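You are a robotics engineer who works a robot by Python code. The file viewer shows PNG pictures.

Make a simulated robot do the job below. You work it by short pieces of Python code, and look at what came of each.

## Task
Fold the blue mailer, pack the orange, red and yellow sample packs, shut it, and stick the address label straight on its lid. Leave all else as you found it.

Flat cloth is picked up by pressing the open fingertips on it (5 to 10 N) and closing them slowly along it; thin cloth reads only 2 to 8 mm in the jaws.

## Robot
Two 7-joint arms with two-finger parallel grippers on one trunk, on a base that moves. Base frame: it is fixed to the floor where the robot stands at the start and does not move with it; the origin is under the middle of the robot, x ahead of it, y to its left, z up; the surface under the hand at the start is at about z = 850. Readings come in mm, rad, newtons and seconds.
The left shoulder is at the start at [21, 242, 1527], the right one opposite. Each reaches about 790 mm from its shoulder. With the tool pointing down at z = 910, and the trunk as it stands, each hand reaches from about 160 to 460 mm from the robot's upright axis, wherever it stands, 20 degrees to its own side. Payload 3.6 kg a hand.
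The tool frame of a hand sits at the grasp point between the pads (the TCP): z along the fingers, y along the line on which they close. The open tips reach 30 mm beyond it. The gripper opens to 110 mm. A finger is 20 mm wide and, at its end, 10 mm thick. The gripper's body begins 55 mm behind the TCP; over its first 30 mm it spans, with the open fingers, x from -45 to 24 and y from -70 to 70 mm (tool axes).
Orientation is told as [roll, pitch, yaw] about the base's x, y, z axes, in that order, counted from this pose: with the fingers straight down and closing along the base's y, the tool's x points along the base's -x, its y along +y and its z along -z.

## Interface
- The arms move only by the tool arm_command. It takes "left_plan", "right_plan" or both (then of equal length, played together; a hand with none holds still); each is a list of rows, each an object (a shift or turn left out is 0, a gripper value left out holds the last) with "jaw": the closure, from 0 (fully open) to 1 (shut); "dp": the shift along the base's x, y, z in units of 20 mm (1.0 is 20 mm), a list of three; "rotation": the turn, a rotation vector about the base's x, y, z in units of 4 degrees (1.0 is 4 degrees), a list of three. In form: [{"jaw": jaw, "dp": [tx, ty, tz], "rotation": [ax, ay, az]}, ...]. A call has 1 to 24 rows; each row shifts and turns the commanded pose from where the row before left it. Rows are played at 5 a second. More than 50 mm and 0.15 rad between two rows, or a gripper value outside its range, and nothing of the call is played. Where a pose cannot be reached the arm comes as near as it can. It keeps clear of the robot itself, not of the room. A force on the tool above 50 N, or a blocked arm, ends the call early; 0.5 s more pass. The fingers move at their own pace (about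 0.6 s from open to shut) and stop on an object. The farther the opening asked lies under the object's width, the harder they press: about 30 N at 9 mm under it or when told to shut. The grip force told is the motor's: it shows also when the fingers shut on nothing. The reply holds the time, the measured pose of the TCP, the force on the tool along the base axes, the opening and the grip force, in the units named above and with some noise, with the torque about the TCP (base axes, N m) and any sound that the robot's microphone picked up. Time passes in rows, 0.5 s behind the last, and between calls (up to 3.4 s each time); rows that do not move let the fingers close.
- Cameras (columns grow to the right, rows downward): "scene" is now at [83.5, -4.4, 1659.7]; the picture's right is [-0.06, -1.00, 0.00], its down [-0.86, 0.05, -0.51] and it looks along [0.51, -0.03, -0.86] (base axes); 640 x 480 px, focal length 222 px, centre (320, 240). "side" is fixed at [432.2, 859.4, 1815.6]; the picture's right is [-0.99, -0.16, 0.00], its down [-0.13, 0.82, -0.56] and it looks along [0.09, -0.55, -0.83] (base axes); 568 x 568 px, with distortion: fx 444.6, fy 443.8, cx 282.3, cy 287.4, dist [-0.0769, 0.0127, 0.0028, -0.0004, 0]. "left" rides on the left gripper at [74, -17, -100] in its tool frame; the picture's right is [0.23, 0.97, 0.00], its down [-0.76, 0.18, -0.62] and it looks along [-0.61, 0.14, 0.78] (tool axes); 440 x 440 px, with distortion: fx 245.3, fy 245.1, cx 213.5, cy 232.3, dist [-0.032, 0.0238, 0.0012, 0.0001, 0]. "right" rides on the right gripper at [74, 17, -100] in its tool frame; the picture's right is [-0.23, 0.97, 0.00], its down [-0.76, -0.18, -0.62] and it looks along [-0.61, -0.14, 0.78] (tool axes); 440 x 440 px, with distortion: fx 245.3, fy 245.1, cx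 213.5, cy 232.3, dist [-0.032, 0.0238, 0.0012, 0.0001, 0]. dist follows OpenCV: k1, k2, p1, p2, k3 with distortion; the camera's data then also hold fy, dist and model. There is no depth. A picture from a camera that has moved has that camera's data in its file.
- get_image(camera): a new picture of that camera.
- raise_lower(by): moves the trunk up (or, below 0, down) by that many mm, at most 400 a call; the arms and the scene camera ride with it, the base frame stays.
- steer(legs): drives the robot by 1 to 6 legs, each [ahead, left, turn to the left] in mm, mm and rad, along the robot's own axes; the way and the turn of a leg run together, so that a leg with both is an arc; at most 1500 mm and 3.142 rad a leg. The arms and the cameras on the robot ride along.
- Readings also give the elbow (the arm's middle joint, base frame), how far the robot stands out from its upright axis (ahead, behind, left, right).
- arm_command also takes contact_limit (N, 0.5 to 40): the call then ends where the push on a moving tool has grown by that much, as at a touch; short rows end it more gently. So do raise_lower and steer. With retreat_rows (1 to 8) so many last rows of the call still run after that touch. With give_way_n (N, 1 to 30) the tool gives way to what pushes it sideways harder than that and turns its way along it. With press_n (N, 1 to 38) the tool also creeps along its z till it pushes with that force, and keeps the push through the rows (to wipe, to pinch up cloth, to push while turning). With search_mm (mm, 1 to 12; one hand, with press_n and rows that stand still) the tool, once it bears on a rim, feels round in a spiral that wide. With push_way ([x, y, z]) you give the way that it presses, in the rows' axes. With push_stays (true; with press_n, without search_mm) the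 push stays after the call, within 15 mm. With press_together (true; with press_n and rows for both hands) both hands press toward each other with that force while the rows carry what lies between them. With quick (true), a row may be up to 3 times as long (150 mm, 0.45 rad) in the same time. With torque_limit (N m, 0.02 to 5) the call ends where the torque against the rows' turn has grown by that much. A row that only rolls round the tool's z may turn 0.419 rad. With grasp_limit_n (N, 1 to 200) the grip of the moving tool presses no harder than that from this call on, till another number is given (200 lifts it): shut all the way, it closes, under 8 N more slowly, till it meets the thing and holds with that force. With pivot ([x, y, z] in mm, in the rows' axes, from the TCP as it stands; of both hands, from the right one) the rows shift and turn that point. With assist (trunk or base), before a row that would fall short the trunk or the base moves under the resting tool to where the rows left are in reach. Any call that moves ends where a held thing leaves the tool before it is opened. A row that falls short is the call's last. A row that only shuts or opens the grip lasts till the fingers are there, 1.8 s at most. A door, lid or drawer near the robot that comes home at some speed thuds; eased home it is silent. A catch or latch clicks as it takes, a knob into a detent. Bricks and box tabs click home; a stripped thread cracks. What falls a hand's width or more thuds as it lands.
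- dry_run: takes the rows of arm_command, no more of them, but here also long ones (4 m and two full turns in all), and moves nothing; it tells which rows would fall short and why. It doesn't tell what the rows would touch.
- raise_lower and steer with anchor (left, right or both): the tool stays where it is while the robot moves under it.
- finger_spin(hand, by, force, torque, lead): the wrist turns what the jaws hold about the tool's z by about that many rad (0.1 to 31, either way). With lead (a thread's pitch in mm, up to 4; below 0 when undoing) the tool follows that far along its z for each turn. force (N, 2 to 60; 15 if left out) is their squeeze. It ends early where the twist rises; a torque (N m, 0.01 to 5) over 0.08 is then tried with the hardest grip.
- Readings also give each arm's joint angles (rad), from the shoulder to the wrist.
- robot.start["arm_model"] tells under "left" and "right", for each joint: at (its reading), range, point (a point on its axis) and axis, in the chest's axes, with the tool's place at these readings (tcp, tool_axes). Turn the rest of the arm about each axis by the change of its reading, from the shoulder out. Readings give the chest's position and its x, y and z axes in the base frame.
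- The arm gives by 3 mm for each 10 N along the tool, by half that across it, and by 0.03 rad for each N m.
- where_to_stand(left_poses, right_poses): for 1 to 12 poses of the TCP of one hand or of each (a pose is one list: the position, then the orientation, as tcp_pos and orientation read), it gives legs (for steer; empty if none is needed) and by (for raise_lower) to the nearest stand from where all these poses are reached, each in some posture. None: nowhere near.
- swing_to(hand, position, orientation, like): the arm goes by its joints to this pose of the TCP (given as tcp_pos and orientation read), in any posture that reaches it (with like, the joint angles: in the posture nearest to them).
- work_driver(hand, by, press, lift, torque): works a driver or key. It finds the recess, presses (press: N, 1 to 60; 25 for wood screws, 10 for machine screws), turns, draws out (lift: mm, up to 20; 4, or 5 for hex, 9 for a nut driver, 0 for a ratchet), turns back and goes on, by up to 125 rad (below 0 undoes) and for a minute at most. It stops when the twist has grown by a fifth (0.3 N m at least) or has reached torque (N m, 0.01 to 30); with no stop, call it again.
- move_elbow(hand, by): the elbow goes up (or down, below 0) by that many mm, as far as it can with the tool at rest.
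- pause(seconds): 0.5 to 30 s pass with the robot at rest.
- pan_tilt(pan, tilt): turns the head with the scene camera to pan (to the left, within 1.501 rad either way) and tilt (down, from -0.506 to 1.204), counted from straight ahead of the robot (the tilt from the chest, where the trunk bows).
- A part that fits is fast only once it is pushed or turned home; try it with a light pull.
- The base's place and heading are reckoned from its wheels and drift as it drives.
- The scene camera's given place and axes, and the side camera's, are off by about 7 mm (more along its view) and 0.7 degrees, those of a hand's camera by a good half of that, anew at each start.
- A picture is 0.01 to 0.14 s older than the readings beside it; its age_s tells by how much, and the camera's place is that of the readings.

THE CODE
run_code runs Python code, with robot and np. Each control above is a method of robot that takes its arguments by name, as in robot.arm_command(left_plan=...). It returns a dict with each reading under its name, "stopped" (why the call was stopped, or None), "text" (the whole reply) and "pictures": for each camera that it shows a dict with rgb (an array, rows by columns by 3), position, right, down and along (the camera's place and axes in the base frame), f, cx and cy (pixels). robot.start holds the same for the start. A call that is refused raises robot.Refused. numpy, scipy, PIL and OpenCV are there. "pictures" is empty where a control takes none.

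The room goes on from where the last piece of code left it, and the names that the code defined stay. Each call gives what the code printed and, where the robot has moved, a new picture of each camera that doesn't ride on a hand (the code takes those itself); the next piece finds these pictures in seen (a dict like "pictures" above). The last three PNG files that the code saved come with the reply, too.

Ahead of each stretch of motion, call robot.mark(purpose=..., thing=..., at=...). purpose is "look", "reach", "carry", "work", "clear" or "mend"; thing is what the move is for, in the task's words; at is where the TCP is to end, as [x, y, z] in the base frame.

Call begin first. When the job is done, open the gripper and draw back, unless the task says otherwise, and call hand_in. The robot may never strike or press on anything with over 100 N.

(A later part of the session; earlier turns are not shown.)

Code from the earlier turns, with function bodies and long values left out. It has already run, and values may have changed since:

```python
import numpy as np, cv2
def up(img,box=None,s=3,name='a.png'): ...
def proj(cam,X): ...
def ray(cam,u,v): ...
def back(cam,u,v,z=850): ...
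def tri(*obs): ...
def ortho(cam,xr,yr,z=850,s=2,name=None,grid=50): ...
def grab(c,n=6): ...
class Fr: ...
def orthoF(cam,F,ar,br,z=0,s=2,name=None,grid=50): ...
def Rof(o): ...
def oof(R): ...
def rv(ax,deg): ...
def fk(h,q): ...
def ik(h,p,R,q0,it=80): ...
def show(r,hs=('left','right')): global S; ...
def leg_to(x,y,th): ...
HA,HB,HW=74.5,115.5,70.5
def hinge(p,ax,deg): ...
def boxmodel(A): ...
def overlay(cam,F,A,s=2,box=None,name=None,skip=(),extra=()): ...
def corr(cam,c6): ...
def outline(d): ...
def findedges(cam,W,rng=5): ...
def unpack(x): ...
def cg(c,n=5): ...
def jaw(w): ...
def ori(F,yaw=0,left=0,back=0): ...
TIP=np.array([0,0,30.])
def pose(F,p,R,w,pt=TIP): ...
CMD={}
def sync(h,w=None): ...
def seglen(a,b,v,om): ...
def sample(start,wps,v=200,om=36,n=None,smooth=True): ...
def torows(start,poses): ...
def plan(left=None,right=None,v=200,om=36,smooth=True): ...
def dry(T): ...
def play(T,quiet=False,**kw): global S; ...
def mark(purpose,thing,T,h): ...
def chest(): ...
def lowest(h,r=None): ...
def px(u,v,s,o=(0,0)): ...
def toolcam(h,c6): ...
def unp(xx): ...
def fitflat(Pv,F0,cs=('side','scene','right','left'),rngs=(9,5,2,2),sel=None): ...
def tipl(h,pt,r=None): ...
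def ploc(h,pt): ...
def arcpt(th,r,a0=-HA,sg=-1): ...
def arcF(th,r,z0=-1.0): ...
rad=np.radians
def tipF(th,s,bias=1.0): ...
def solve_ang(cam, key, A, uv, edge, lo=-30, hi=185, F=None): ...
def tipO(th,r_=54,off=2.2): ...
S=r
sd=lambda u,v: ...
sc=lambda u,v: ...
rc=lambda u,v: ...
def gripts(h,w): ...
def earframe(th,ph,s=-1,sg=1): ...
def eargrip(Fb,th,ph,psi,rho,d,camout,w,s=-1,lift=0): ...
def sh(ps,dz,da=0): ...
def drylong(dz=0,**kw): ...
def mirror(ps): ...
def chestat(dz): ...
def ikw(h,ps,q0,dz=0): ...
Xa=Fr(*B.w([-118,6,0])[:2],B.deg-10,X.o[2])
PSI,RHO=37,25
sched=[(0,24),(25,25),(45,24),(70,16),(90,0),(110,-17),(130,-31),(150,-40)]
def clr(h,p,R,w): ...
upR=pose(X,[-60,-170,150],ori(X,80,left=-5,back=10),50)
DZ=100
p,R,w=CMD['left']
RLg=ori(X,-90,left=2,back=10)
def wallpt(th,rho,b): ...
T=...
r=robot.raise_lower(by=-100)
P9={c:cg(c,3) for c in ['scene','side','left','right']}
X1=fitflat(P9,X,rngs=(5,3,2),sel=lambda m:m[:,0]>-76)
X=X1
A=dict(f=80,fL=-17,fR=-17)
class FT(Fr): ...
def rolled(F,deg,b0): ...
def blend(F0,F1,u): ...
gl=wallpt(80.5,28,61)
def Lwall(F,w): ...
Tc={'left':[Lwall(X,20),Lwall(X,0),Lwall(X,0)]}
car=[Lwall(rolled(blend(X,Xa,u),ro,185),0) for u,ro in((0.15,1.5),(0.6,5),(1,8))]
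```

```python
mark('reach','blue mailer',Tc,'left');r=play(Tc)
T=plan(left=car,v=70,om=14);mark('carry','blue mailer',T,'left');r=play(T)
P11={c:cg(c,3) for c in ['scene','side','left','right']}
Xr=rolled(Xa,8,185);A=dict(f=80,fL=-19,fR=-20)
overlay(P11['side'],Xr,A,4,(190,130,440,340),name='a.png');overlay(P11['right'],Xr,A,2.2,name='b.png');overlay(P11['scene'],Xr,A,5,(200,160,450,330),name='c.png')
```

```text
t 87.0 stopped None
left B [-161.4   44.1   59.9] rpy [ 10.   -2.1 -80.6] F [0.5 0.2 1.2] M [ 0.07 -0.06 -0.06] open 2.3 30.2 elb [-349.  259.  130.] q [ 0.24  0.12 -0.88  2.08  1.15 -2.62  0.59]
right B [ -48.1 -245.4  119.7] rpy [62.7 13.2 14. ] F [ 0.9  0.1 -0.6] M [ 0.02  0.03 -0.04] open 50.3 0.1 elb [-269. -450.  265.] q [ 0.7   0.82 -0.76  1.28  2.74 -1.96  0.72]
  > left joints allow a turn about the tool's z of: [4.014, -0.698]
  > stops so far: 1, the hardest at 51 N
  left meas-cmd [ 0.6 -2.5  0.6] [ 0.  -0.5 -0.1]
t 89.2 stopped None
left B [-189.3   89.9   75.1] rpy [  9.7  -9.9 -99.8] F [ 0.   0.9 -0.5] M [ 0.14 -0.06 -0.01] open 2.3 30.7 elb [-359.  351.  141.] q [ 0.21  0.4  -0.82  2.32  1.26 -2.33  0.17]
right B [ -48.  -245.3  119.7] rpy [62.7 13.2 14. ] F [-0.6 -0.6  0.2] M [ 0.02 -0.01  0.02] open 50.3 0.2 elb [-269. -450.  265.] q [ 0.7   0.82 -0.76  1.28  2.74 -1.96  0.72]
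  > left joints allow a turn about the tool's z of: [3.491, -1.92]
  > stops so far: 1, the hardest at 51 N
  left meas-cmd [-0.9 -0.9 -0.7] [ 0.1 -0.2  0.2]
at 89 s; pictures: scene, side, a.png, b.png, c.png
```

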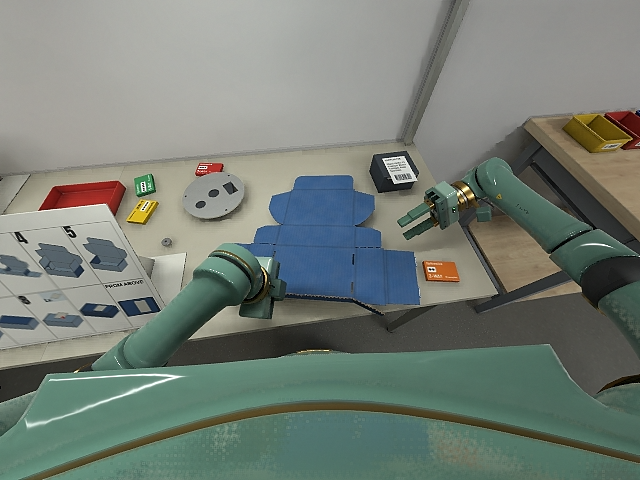

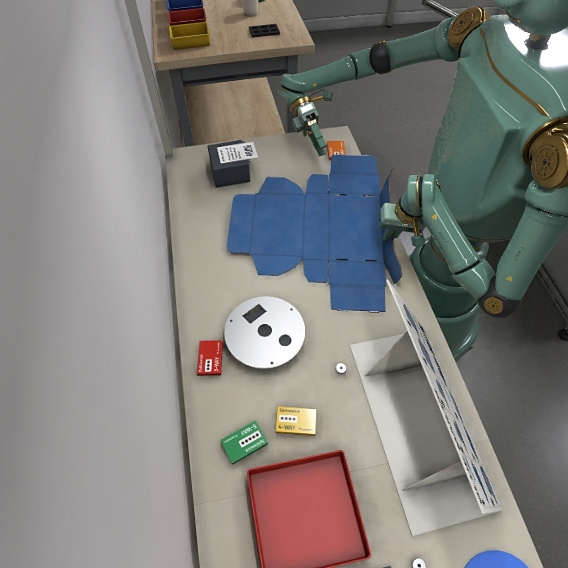

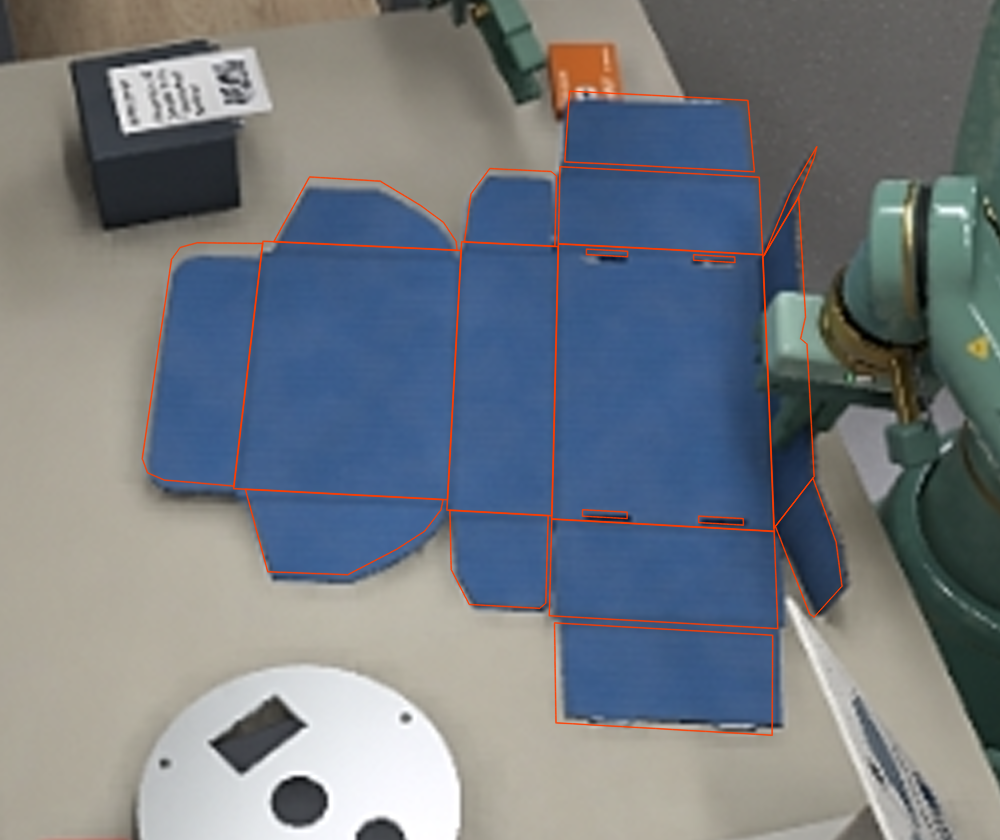

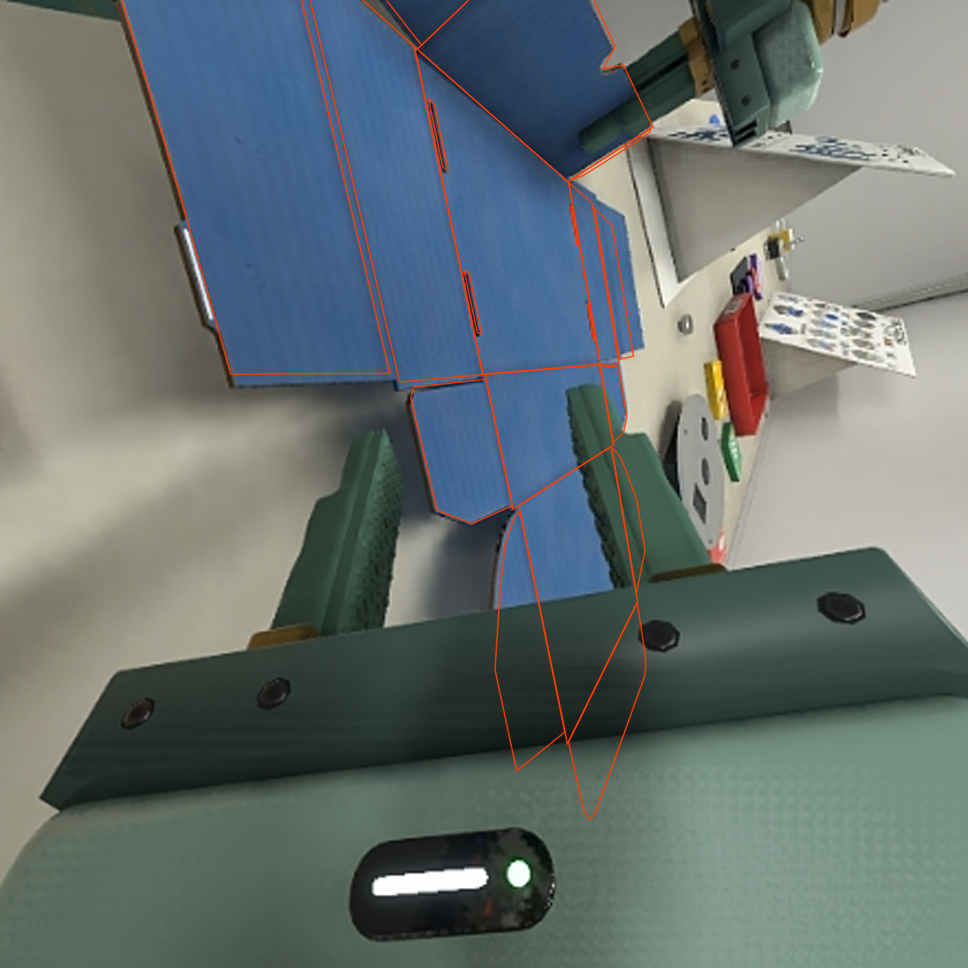

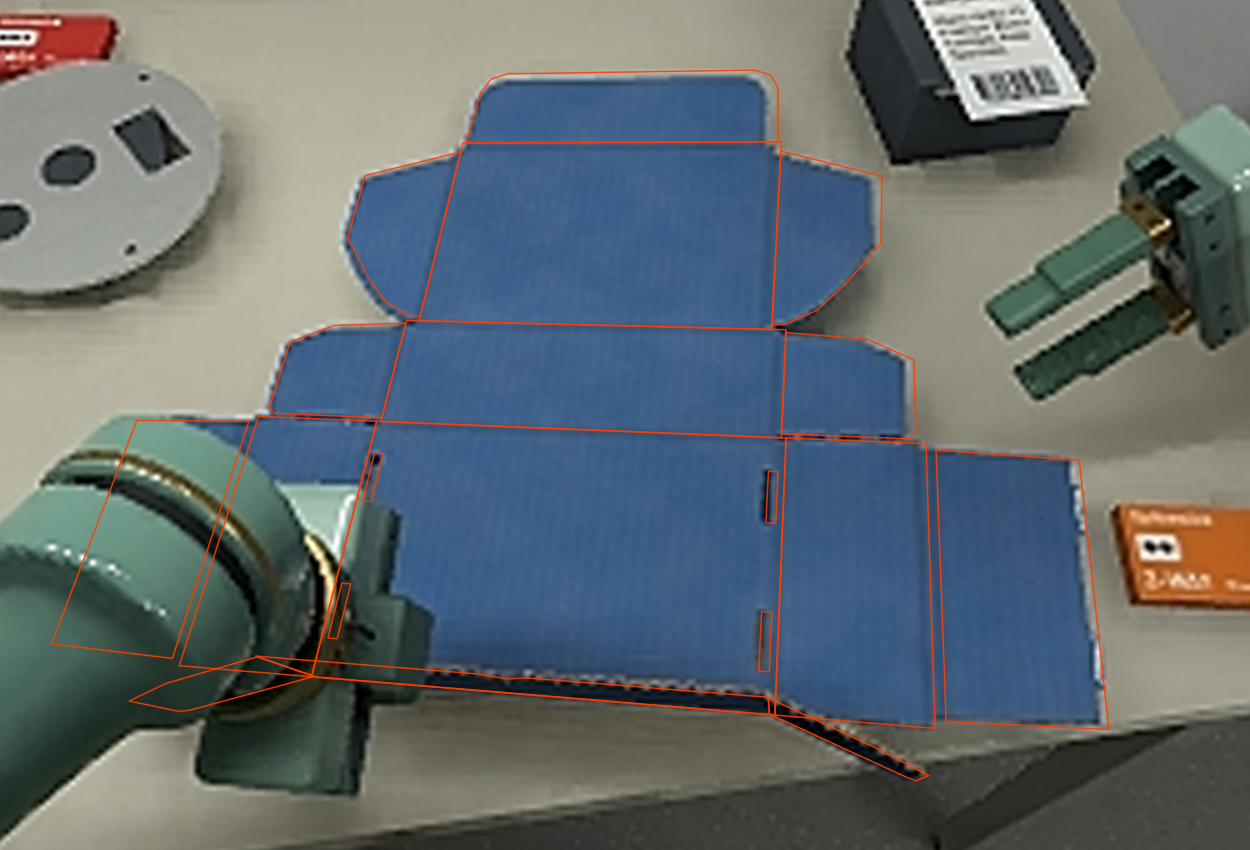

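```python
g0=eargrip(Xr,0,15,PSI,RHO,5,0,46)
g1=eargrip(Xr,0,15,32,RHO+2,5,0,46);g1=(g1[0]+Xr.R@[0,-82,0],g1[1],46)
print(clr('right',*g0),clr('right',*g1))
T=plan(right=[g1,g0],v=110)
print(min(clr('right',*q)['label'] for q in T['right']),min(clr('right',*q)['tab'] for q in T['right']))
fold=[eargrip(Xa,th,np.interp(th,*zip(*sched)),PSI,RHO,5,0,0,lift=np.interp(th,[0,35],[42,1])) for th in (15,35,55,70,90,110,130,150)]
Lwait=[pose(Xa,[-85,100,100],ori(Xa,-90,left=10,back=9),30),pose(Xa,[10,205,85],ori(Xa,-90,left=14,back=3),36)]
t=drylong(0,right=[g1,g0,g0,g0]+fold,left=[CMD['left']]*2+Lwait);print(t)
if t.startswith('every') and dry(T):
    mark('reach','blue mailer',T,'right');r=play(T)
    c=cg('right',2);overlay(c,Xr,A,2.2,name='b.png')
```

```text
{'tab': 13, 'orange': 96, 'disp': 48, 'label': 20} {'tab': 24, 'orange': 55, 'disp': 91, 'label': 73}
20 13
every row is in reach
8 rows: every row is in reach
t 91.4 stopped None
left B [-189.1   89.8   75.5] rpy [  9.7  -9.8 -99.7] F [-0.  -0.9 -0.4] M [ 0.14 -0.06  0.  ] open 2.3 29.8 elb [-360.  351.  146.] q [ 0.21  0.4  -0.82  2.32  1.26 -2.32  0.17]
right B [ -26.7 -148.8   54.3] rpy [71.3 13.5 24.9] F [ 0.2 -0.9 -0.7] M [ 0.02  0.04 -0.01] open 46.0 0.0 elb [-204. -328.  227.] q [ 0.79  0.37 -0.73  0.73  2.69 -2.24  0.63]
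  > right joints allow a turn about the tool's z of: [2.443, -4.014]
  > stops so far: 1, the hardest at 51 N
  right meas-cmd [-0.8  0.1 -0.6] [ 0.1 -0.   0.2]
at 91 s; pictures: scene, side, b.png
```

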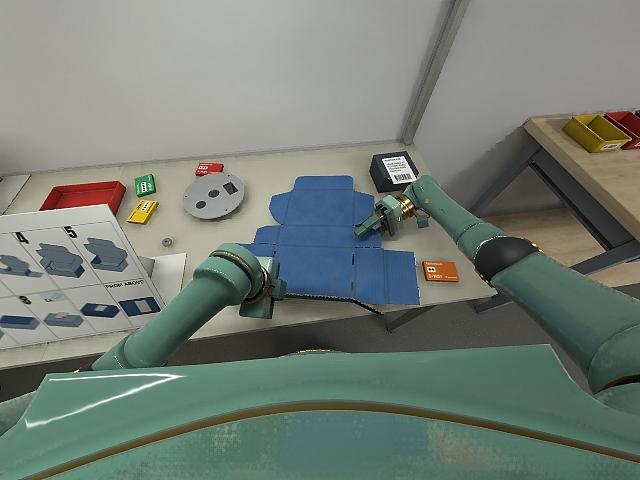

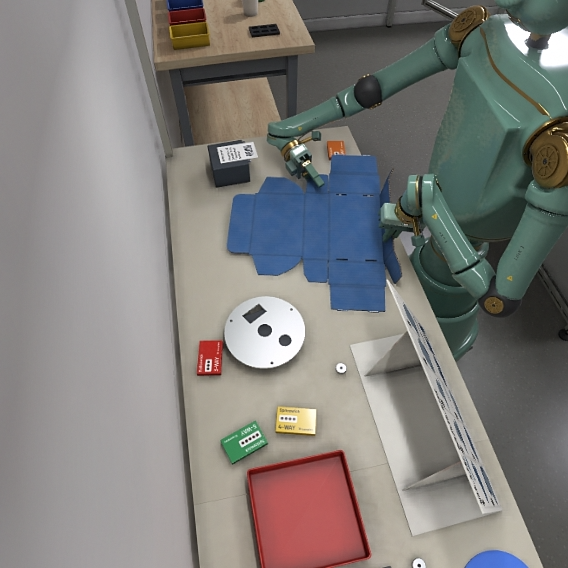

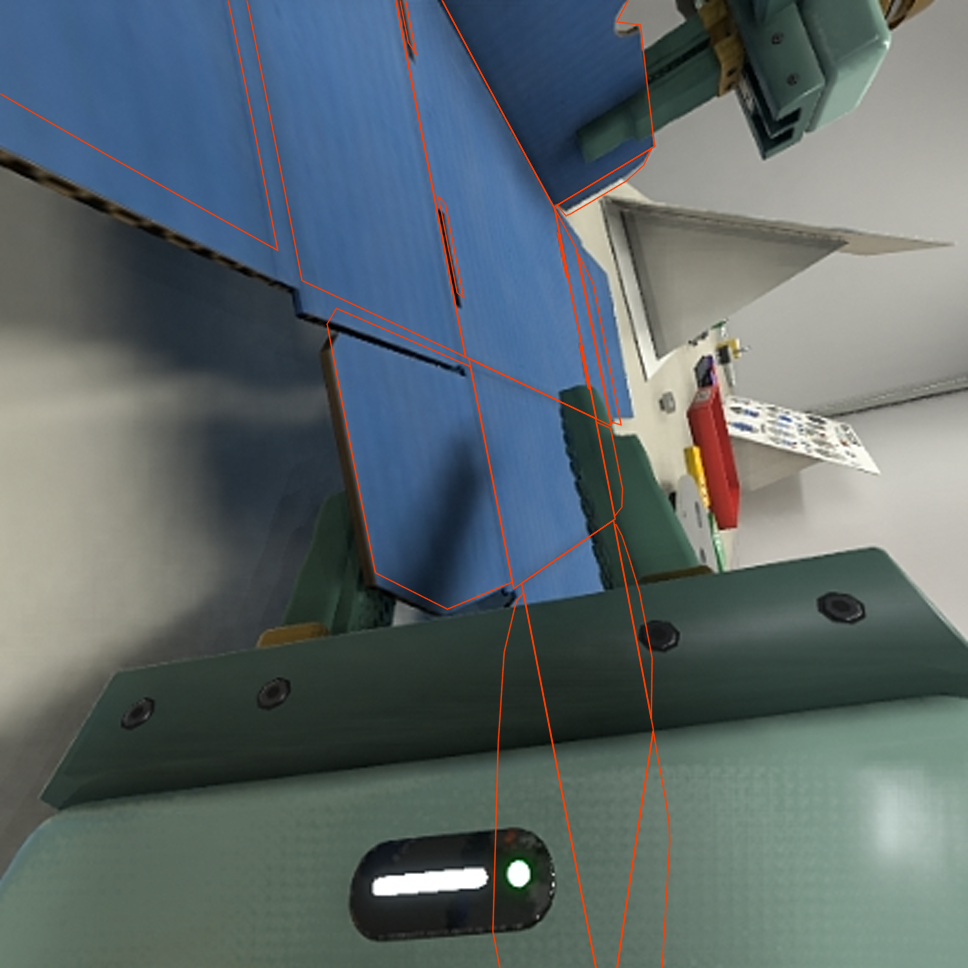

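```python
gc=eargrip(Xr,0,15,PSI,RHO,6.5,0,0,lift=-3)
T={'right':[(gc[0],gc[1],22),gc,gc]};mark('reach','blue mailer',T,'right');r=play(T)
P12={c:cg(c,3) for c in ['scene','side','right']}
A=dict(f=80,fL=-19,fR=-20,bR=15)
overlay(P12['right'],Xr,A,3,(60,40,340,320),name='b.png');up(P12['right']['rgb'],(120,100,300,300),6,'a.png')
```

```text
t 92.2 stopped None
left B [-188.9   89.6   75.6] rpy [  9.6 -10.1 -99.7] F [-0.1  0.  -0.1] M [ 0.01 -0.04  0.04] open 2.3 29.8 elb [-356.  350.  144.] q [ 0.21  0.4  -0.82  2.32  1.25 -2.31  0.16]
right B [ -26.4 -148.8   52.5] rpy [71.4 13.5 24.8] F [-0.6  0.4 -0.1] M [0.03 0.04 0.04] open 2.1 29.2 elb [-201. -327.  226.] q [ 0.8   0.36 -0.73  0.7   2.69 -2.26  0.61]
  > right joints allow a turn about the tool's z of: [2.443, -4.014]
  > stops so far: 1, the hardest at 51 N
  right meas-cmd [-0.1  1.9  0. ] [ 0.1 -0.   0. ]
at 92 s; pictures: scene, side, b.png, a.png
```

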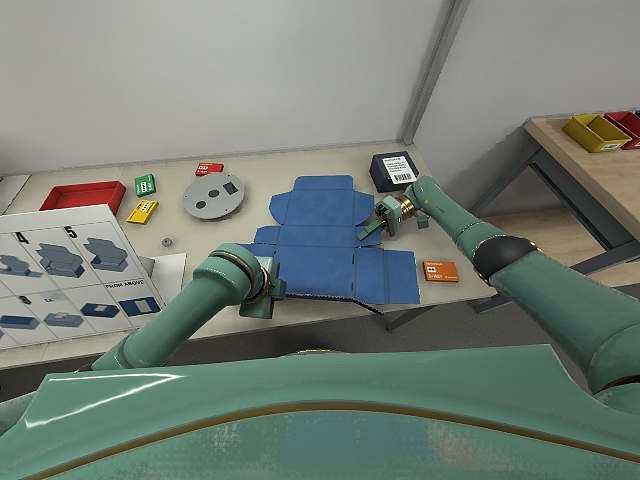

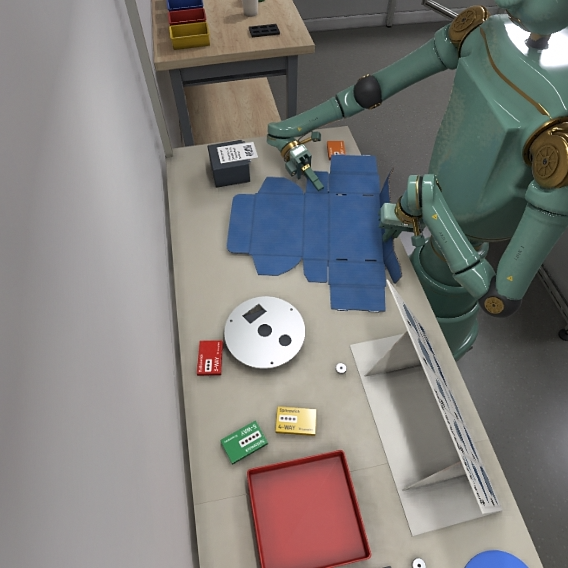

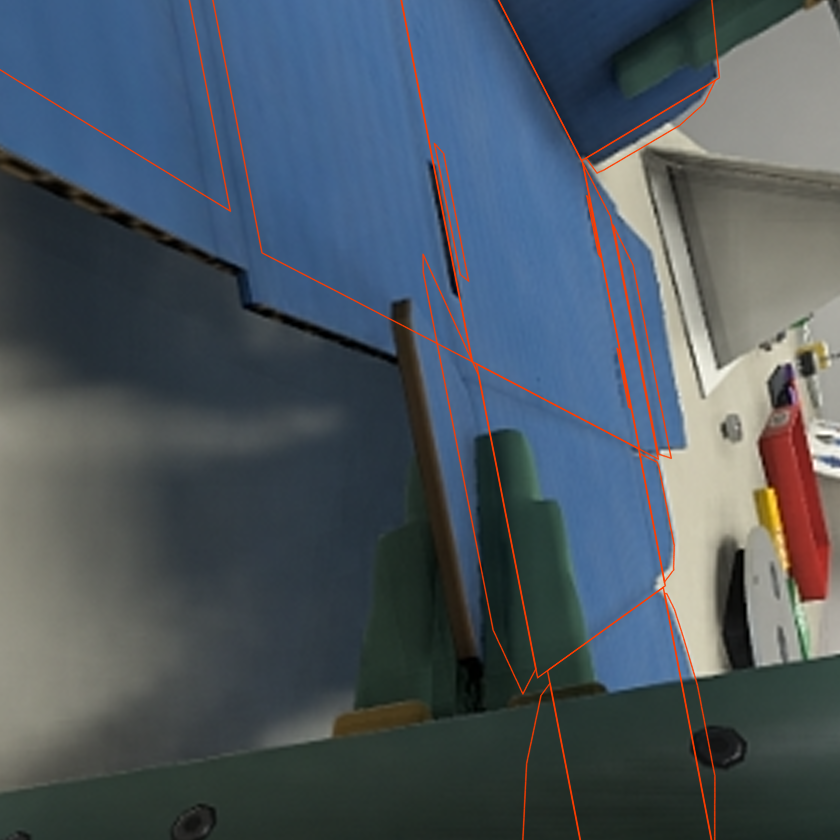

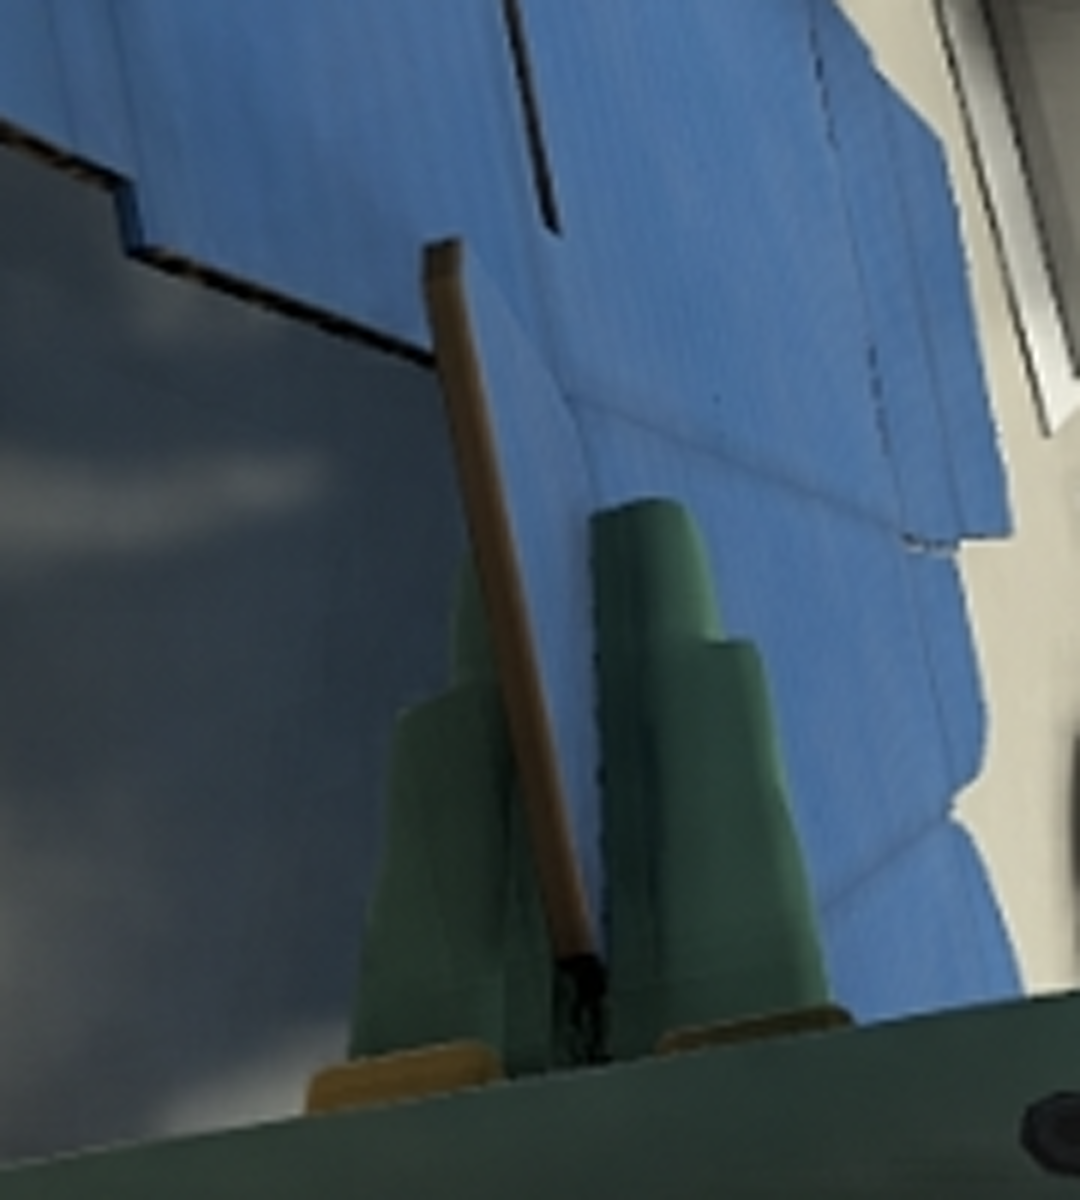

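```python
def Rfold(th,F=None,lift=None,w=0):
    return eargrip(F or Xa,th,np.interp(th,*zip(*sched)),PSI,RHO,5,0,w,lift=np.interp(th,[0,40],[39,1]) if lift is None else lift)
p,R,w=CMD['left']
Lp=[(p,R,14),(p,R,30)]+sample((p,R,30),Lwait,v=130)
Rp=[CMD['right']]*3+sample(CMD['right'],[Rfold(t) for t in (12,25,40,55,70,80,90)],om=30)
N=max(len(Lp),len(Rp));T={'left':Lp+[Lp[-1]]*(N-len(Lp)),'right':Rp+[Rp[-1]]*(N-len(Rp))}
if dry(T):
    mark('work','blue mailer',T,'right');r=play(T)
    P13={c:cg(c,3) for c in ['scene','side','left','right']}
    X=fitflat(P13,Xa,rngs=(7,4,2),sel=lambda m:abs(m[:,0])<76);print(Xa.l(X.o),X.deg-Xa.deg)
    A=dict(f=80,fL=-19,fR=-20,b=90)
    overlay(P13['side'],X,A,4,(230,120,440,340),name='a.png');overlay(P13['right'],X,A,2.2,name='b.png');overlay(P13['left'],X,A,2.2,name='c.png')
```

```text
21 rows: every row is in reach
t 97.2 stopped None
left B [-72.3 211.4 115.7] rpy [   3.2  -14.  -100. ] F [ 0.1 -0.3  0.3] M [-0.02 -0.01  0.01] open 35.1 0.0 elb [-298.  415.  197.] q [ 0.45  0.6  -0.46  2.02  1.81 -2.3  -0.14]
right B [ -70.1 -148.5   45. ] rpy [  0.9 -53.7  79.5] F [ 2.1 -0.3  1.5] M [ 0.01  0.19 -0.05] open 2.1 30.0 elb [-372. -371.  160.] q [ 0.13  0.49 -0.26  1.75  1.78 -1.48 -0.76]
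  > left joints allow a turn about the tool's z of: [2.967, -3.142]
  > right joints allow a turn about the tool's z of: [3.84, -2.269]
  > stops so far: 1, the hardest at 51 N
  left meas-cmd [ 0.6 -2.2  0.5] [-0.  -0.2  0. ]
  right meas-cmd [-0.8 -1.7 -1.1] [0.8 0.4 0.2]
{'side': 32, 'scene': 34, 'right': 17, 'left': 22} 1.1
[-5.13493215  2.98223248  0.        ] -0.3207658801736901
at 97 s; pictures: scene, side, a.png, b.png, c.png
```

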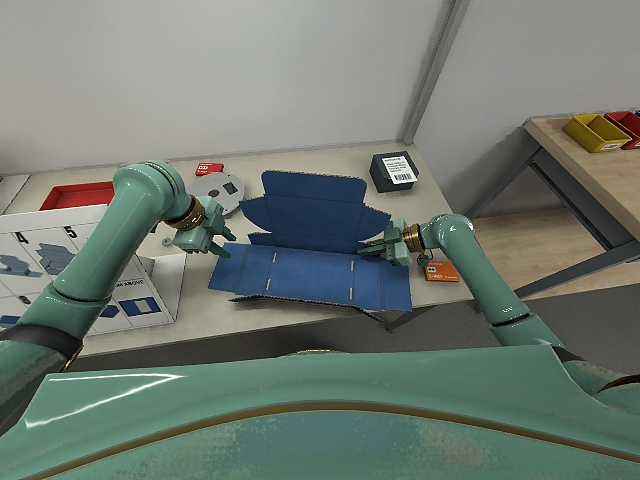

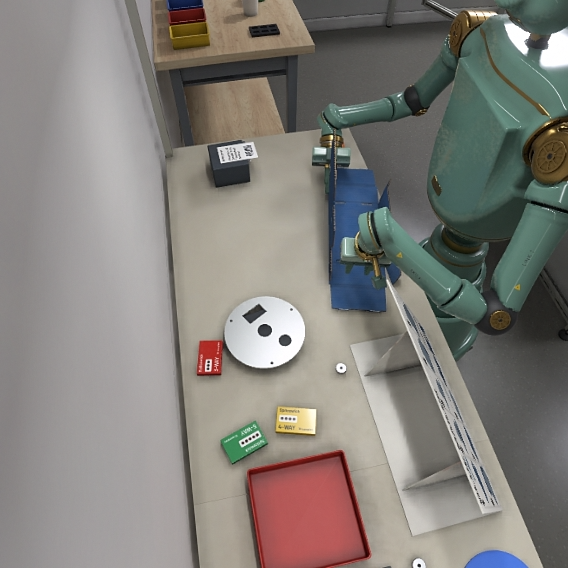

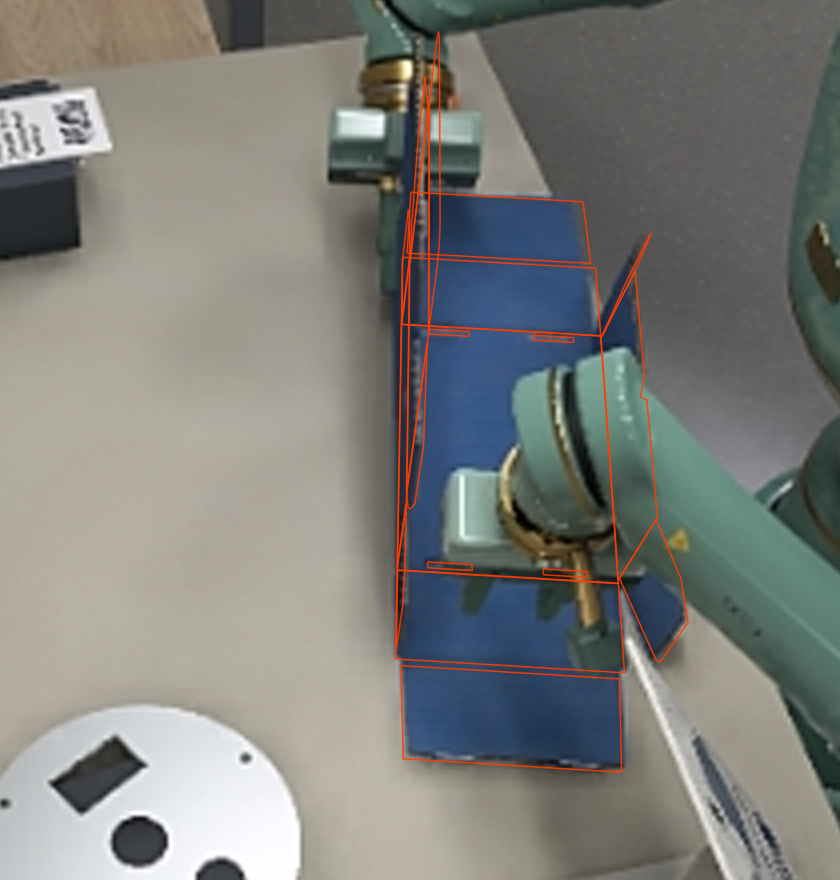

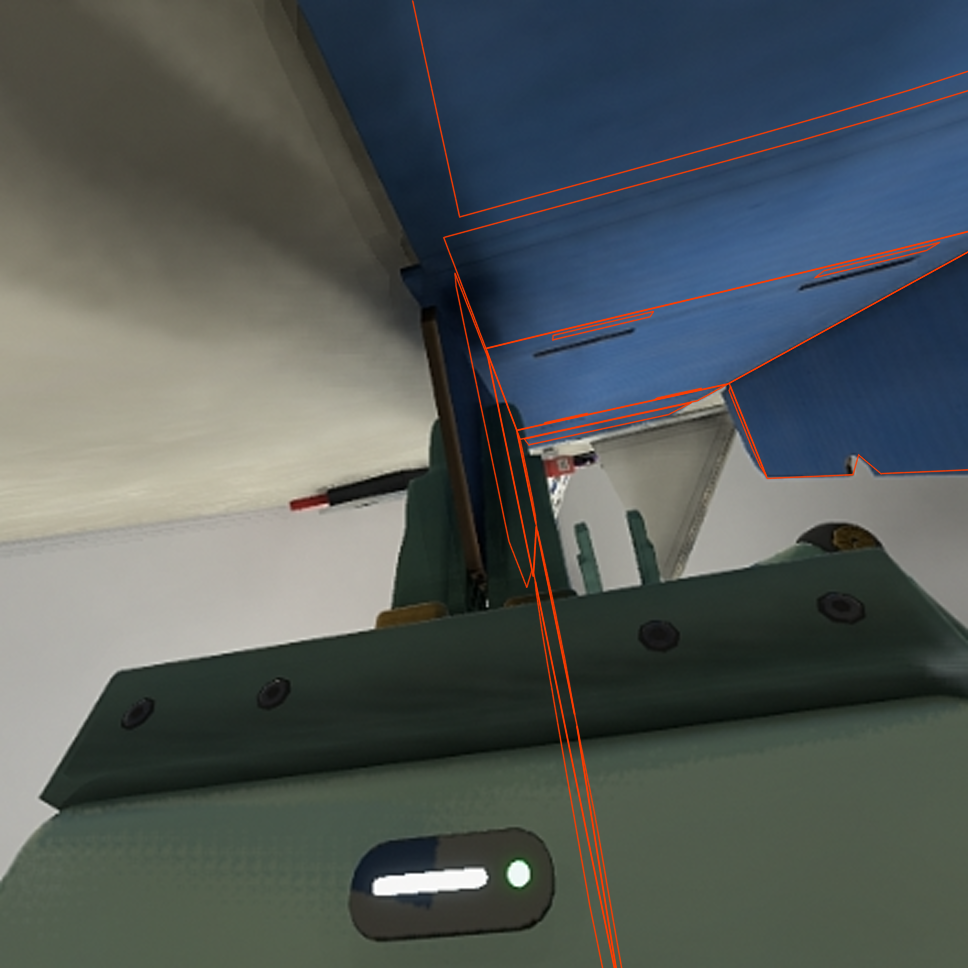

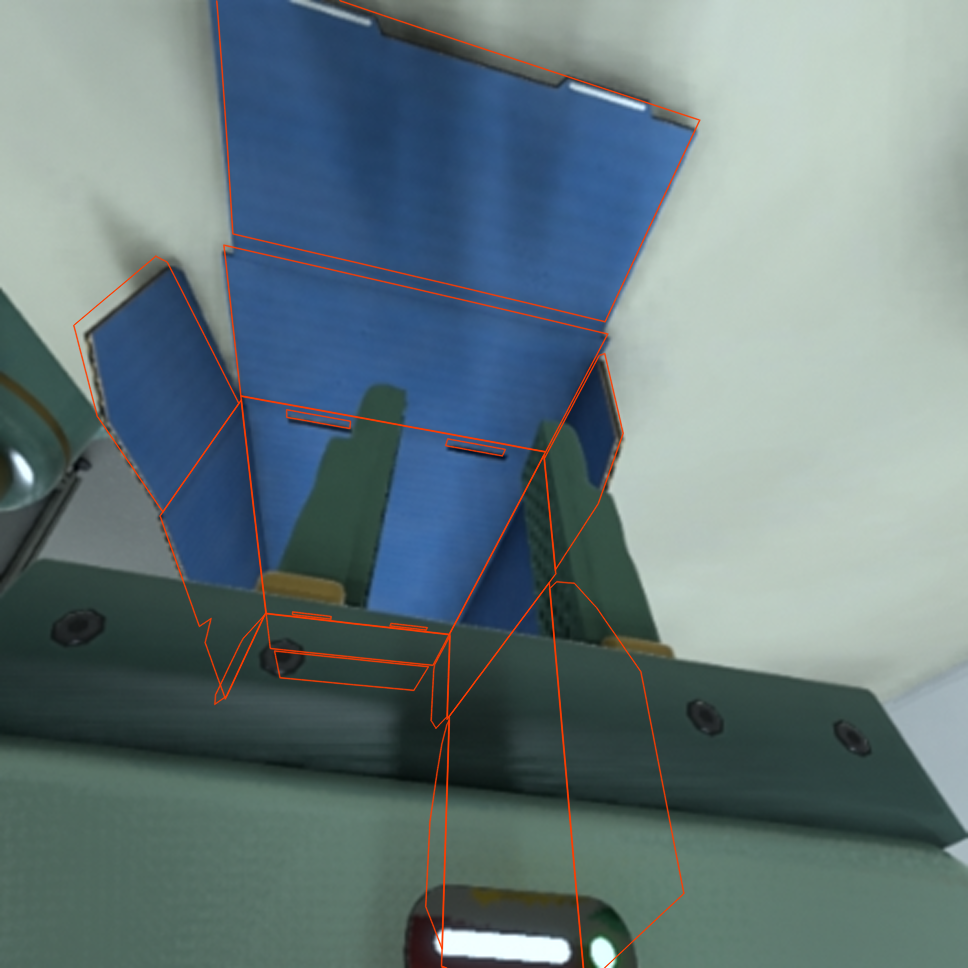

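```python
sched=[(0,24),(25,25),(45,24),(70,16),(90,0),(110,-17),(130,-31),(150,-42),(160,-46)]
T=plan(right=[Rfold(t,lift=-1) for t in (100,112,125,138,148,156)],om=26)
if dry(T):
    mark('work','blue mailer',T,'right');r=play(T,torque_limit=0.6)
    P13={c:cg(c,2) for c in ['scene','side','left','right']}
    A=dict(f=80,fL=-19,fR=-20,b=152,bR=-42,bL=-30)
    overlay(P13['side'],Xa,A,4,(230,120,440,340),name='a.png');overlay(P13['right'],Xa,A,2.2,name='b.png');overlay(P13['left'],Xa,A,2.2,name='c.png')
    Rm=Xa.R.T@Rof(S['right_orientation']);er=-Rm[:,2]*np.sin(rad(PSI))-Rm[:,0]*np.cos(rad(PSI));print('theta',np.degrees(np.arctan2(er[2],er[0])))
```

```text
17 rows: every row is in reach
t 101.6 stopped None
left B [-72.6 211.3 115.8] rpy [   3.2  -14.  -100. ] F [-0.1 -0.8 -0.5] M [0.02 0.01 0.01] open 35.1 0.0 elb [-298.  415.  197.] q [ 0.45  0.6  -0.46  2.02  1.8  -2.3  -0.14]
right B [ -99.  -135.1   40.6] rpy [-41.3   2.1 144.3] F [ 1.5 -2.  13.1] M [ 0.49  0.55 -0.11] open 5.2 30.5 elb [-437. -355.  146.] q [-0.09  0.42 -0.3   2.1   1.05 -1.36 -1.72]
  > right joints allow a turn about the tool's z of: [1.745, -3.316]
  > stops so far: 1, the hardest at 51 N
  right meas-cmd [-0.6 -1.9  3.5] [ 1.1  0.8 -0.1]
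theta 155.00115006741822
at 106 s; pictures: scene, side, a.png, b.png, c.png
```

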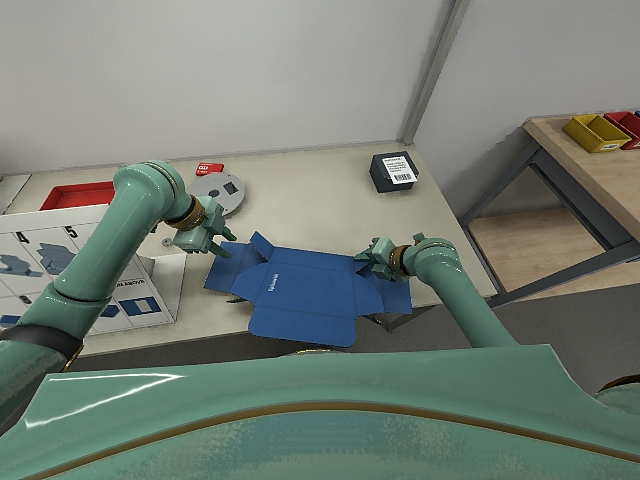

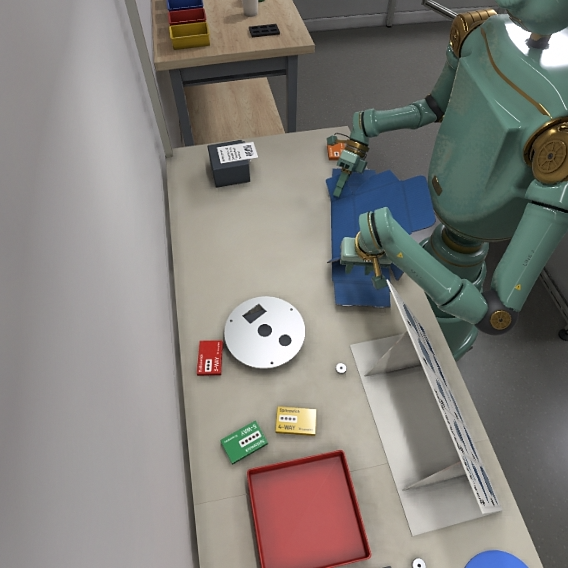

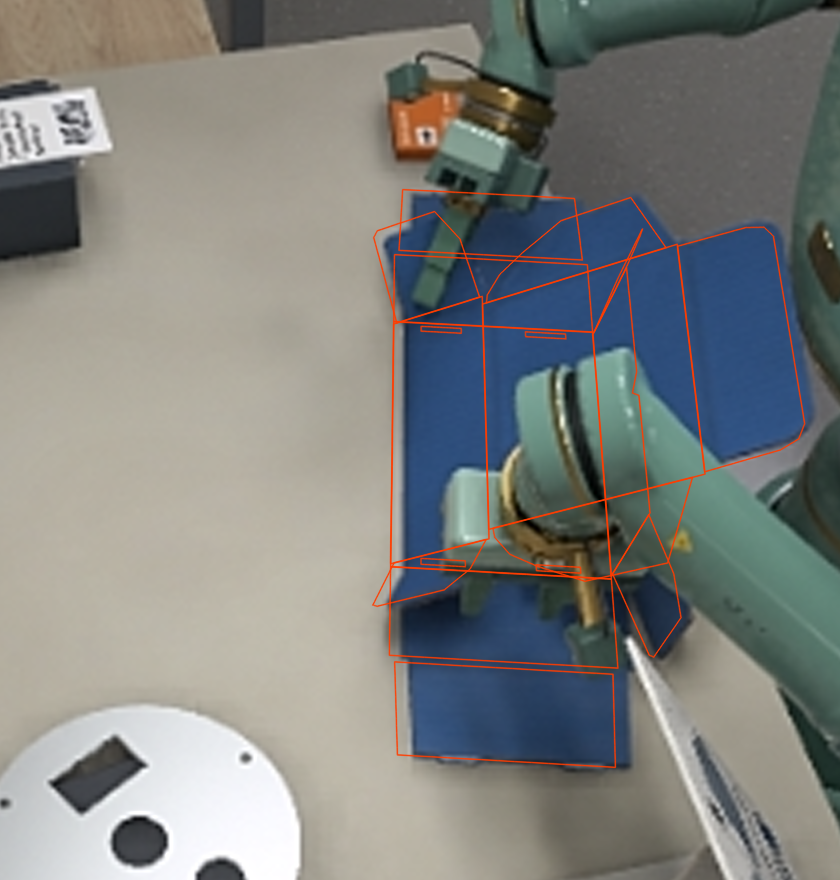

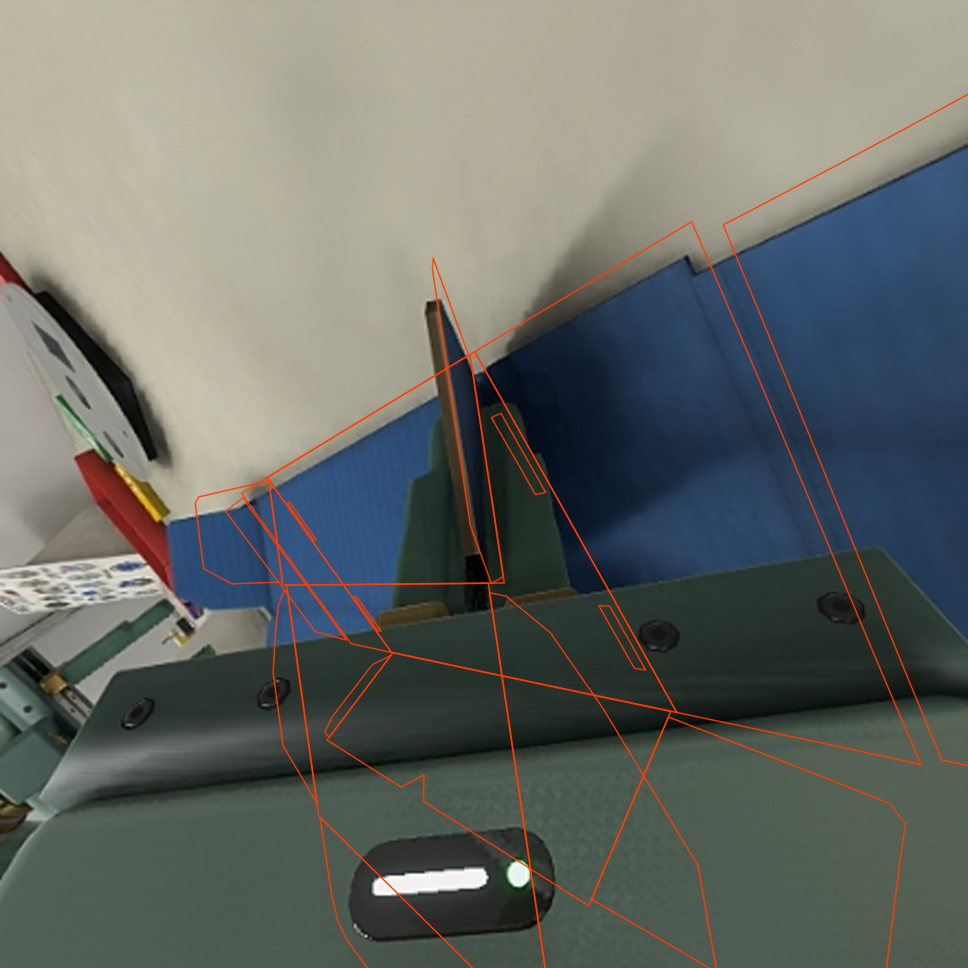

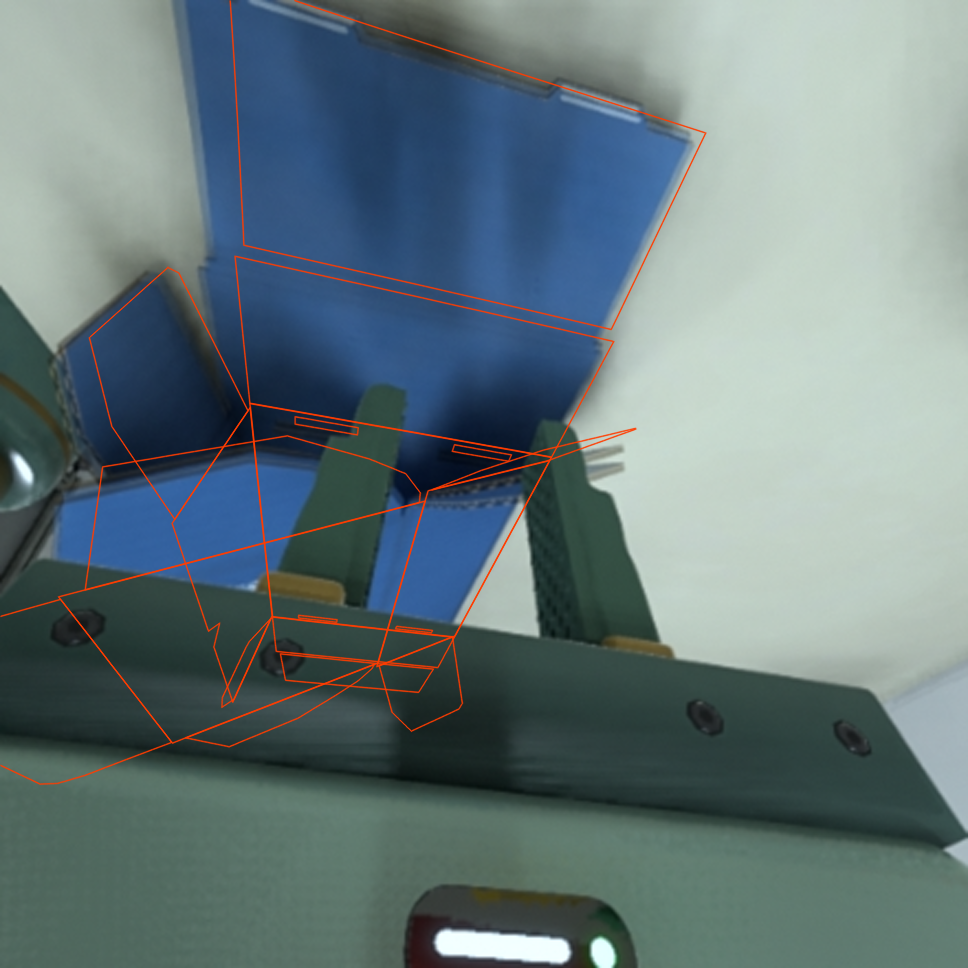

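```python
T=plan(right=[Rfold(t,lift=l) for t,l in ((148,0),(138,0),(125,0),(112,0),(100,0),(87,0))],om=30)
mark('work','blue mailer',T,'right');r=play(T)
P13={c:cg(c,3) for c in ['scene','side','left','right']}
X=fitflat(P13,Xa,rngs=(9,6,3,2),sel=lambda m:abs(m[:,0])<76,cs=('side','scene','left'));print(Xa.l(X.o),X.deg-Xa.deg)
A=dict(f=80,fL=-19,fR=-20,b=87,bL=-18)
overlay(P13['side'],X,A,4,(230,120,440,340),name='a.png');overlay(P13['right'],X,A,2.2,name='b.png');overlay(P13['left'],X,A,2.2,name='c.png')
```

```text
t 109.1 stopped None
left B [-72.4 211.4 115.8] rpy [   3.2  -14.  -100. ] F [ 0.2 -0.4 -0.1] M [ 0.01 -0.01  0.02] open 35.1 0.1 elb [-298.  415.  197.] q [ 0.45  0.6  -0.46  2.02  1.81 -2.3  -0.14]
right B [ -68.8 -146.8   45.9] rpy [  5.4 -52.4  73.3] F [ 0.1 -0.4  0.2] M [-0.17  0.05  0.  ] open 2.3 30.1 elb [-374. -368.  156.] q [ 0.12  0.48 -0.25  1.76  1.75 -1.5  -0.68]
  > right joints allow a turn about the tool's z of: [3.84, -2.269]
  > stops so far: 1, the hardest at 51 N
  right meas-cmd [-0.5  0.1  0.7] [-0.2  0.4  0.1]
Traceback (most recent call last):
  File "code46", line 5, in <module>
    X=fitflat(P13,Xa,rngs=(9,6,3,2),sel=lambda m:abs(m[:,0])<76,cs=('side','scene','left'));print(Xa.l(X.o),X.deg-Xa.deg)
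  File "code15", line 13, in fitflat
    s=least_squares(res,z,loss='soft_l1',f_scale=0.7);z=s.x
  File "code15", line 12, in res
    return np.concatenate(r)
           ~~~~~~~~~~~~~~^^^
ValueError: need at least one array to concatenate
at 109 s; pictures: scene, side
```

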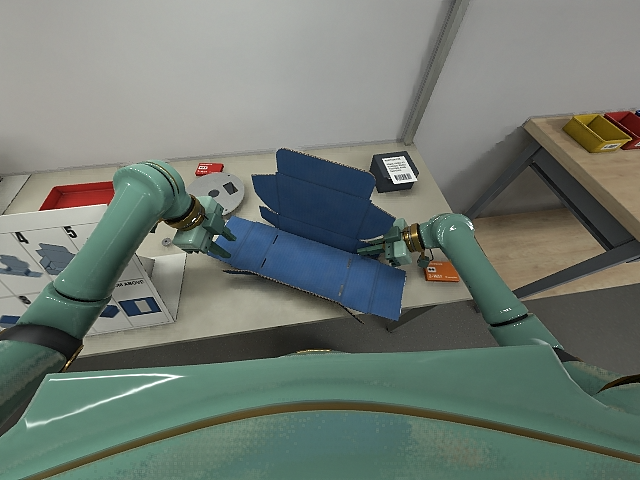

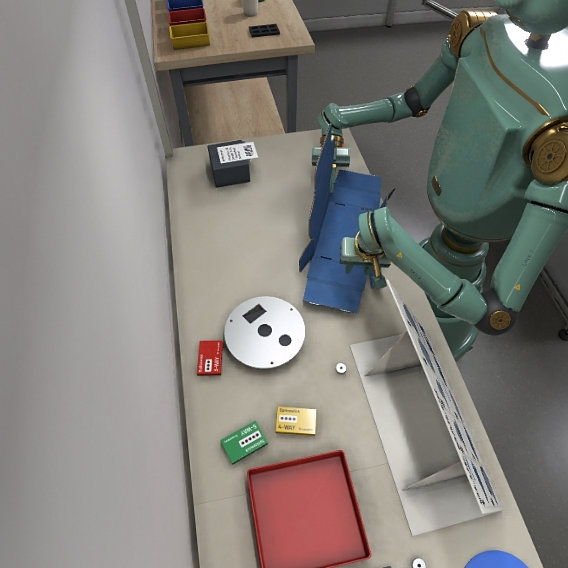

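```python
def yawed(F,deg,pt):
    G=Fr(0,0,F.deg+deg,F.o[2]);G.o=F.w(pt)-G.R@np.array(pt,float);return G
X=yawed(Xa,-13,[HA,-113,0])
A=dict(f=80,fL=-19,fR=-20,b=84,bL=-18,bR=-11)
overlay(P13['side'],X,A,4,(230,120,440,340),name='a.png');overlay(P13['right'],X,A,2.2,name='b.png');overlay(P13['left'],X,A,2.2,name='c.png')
```

```text
at 109 s; pictures: a.png, b.png, c.png
```

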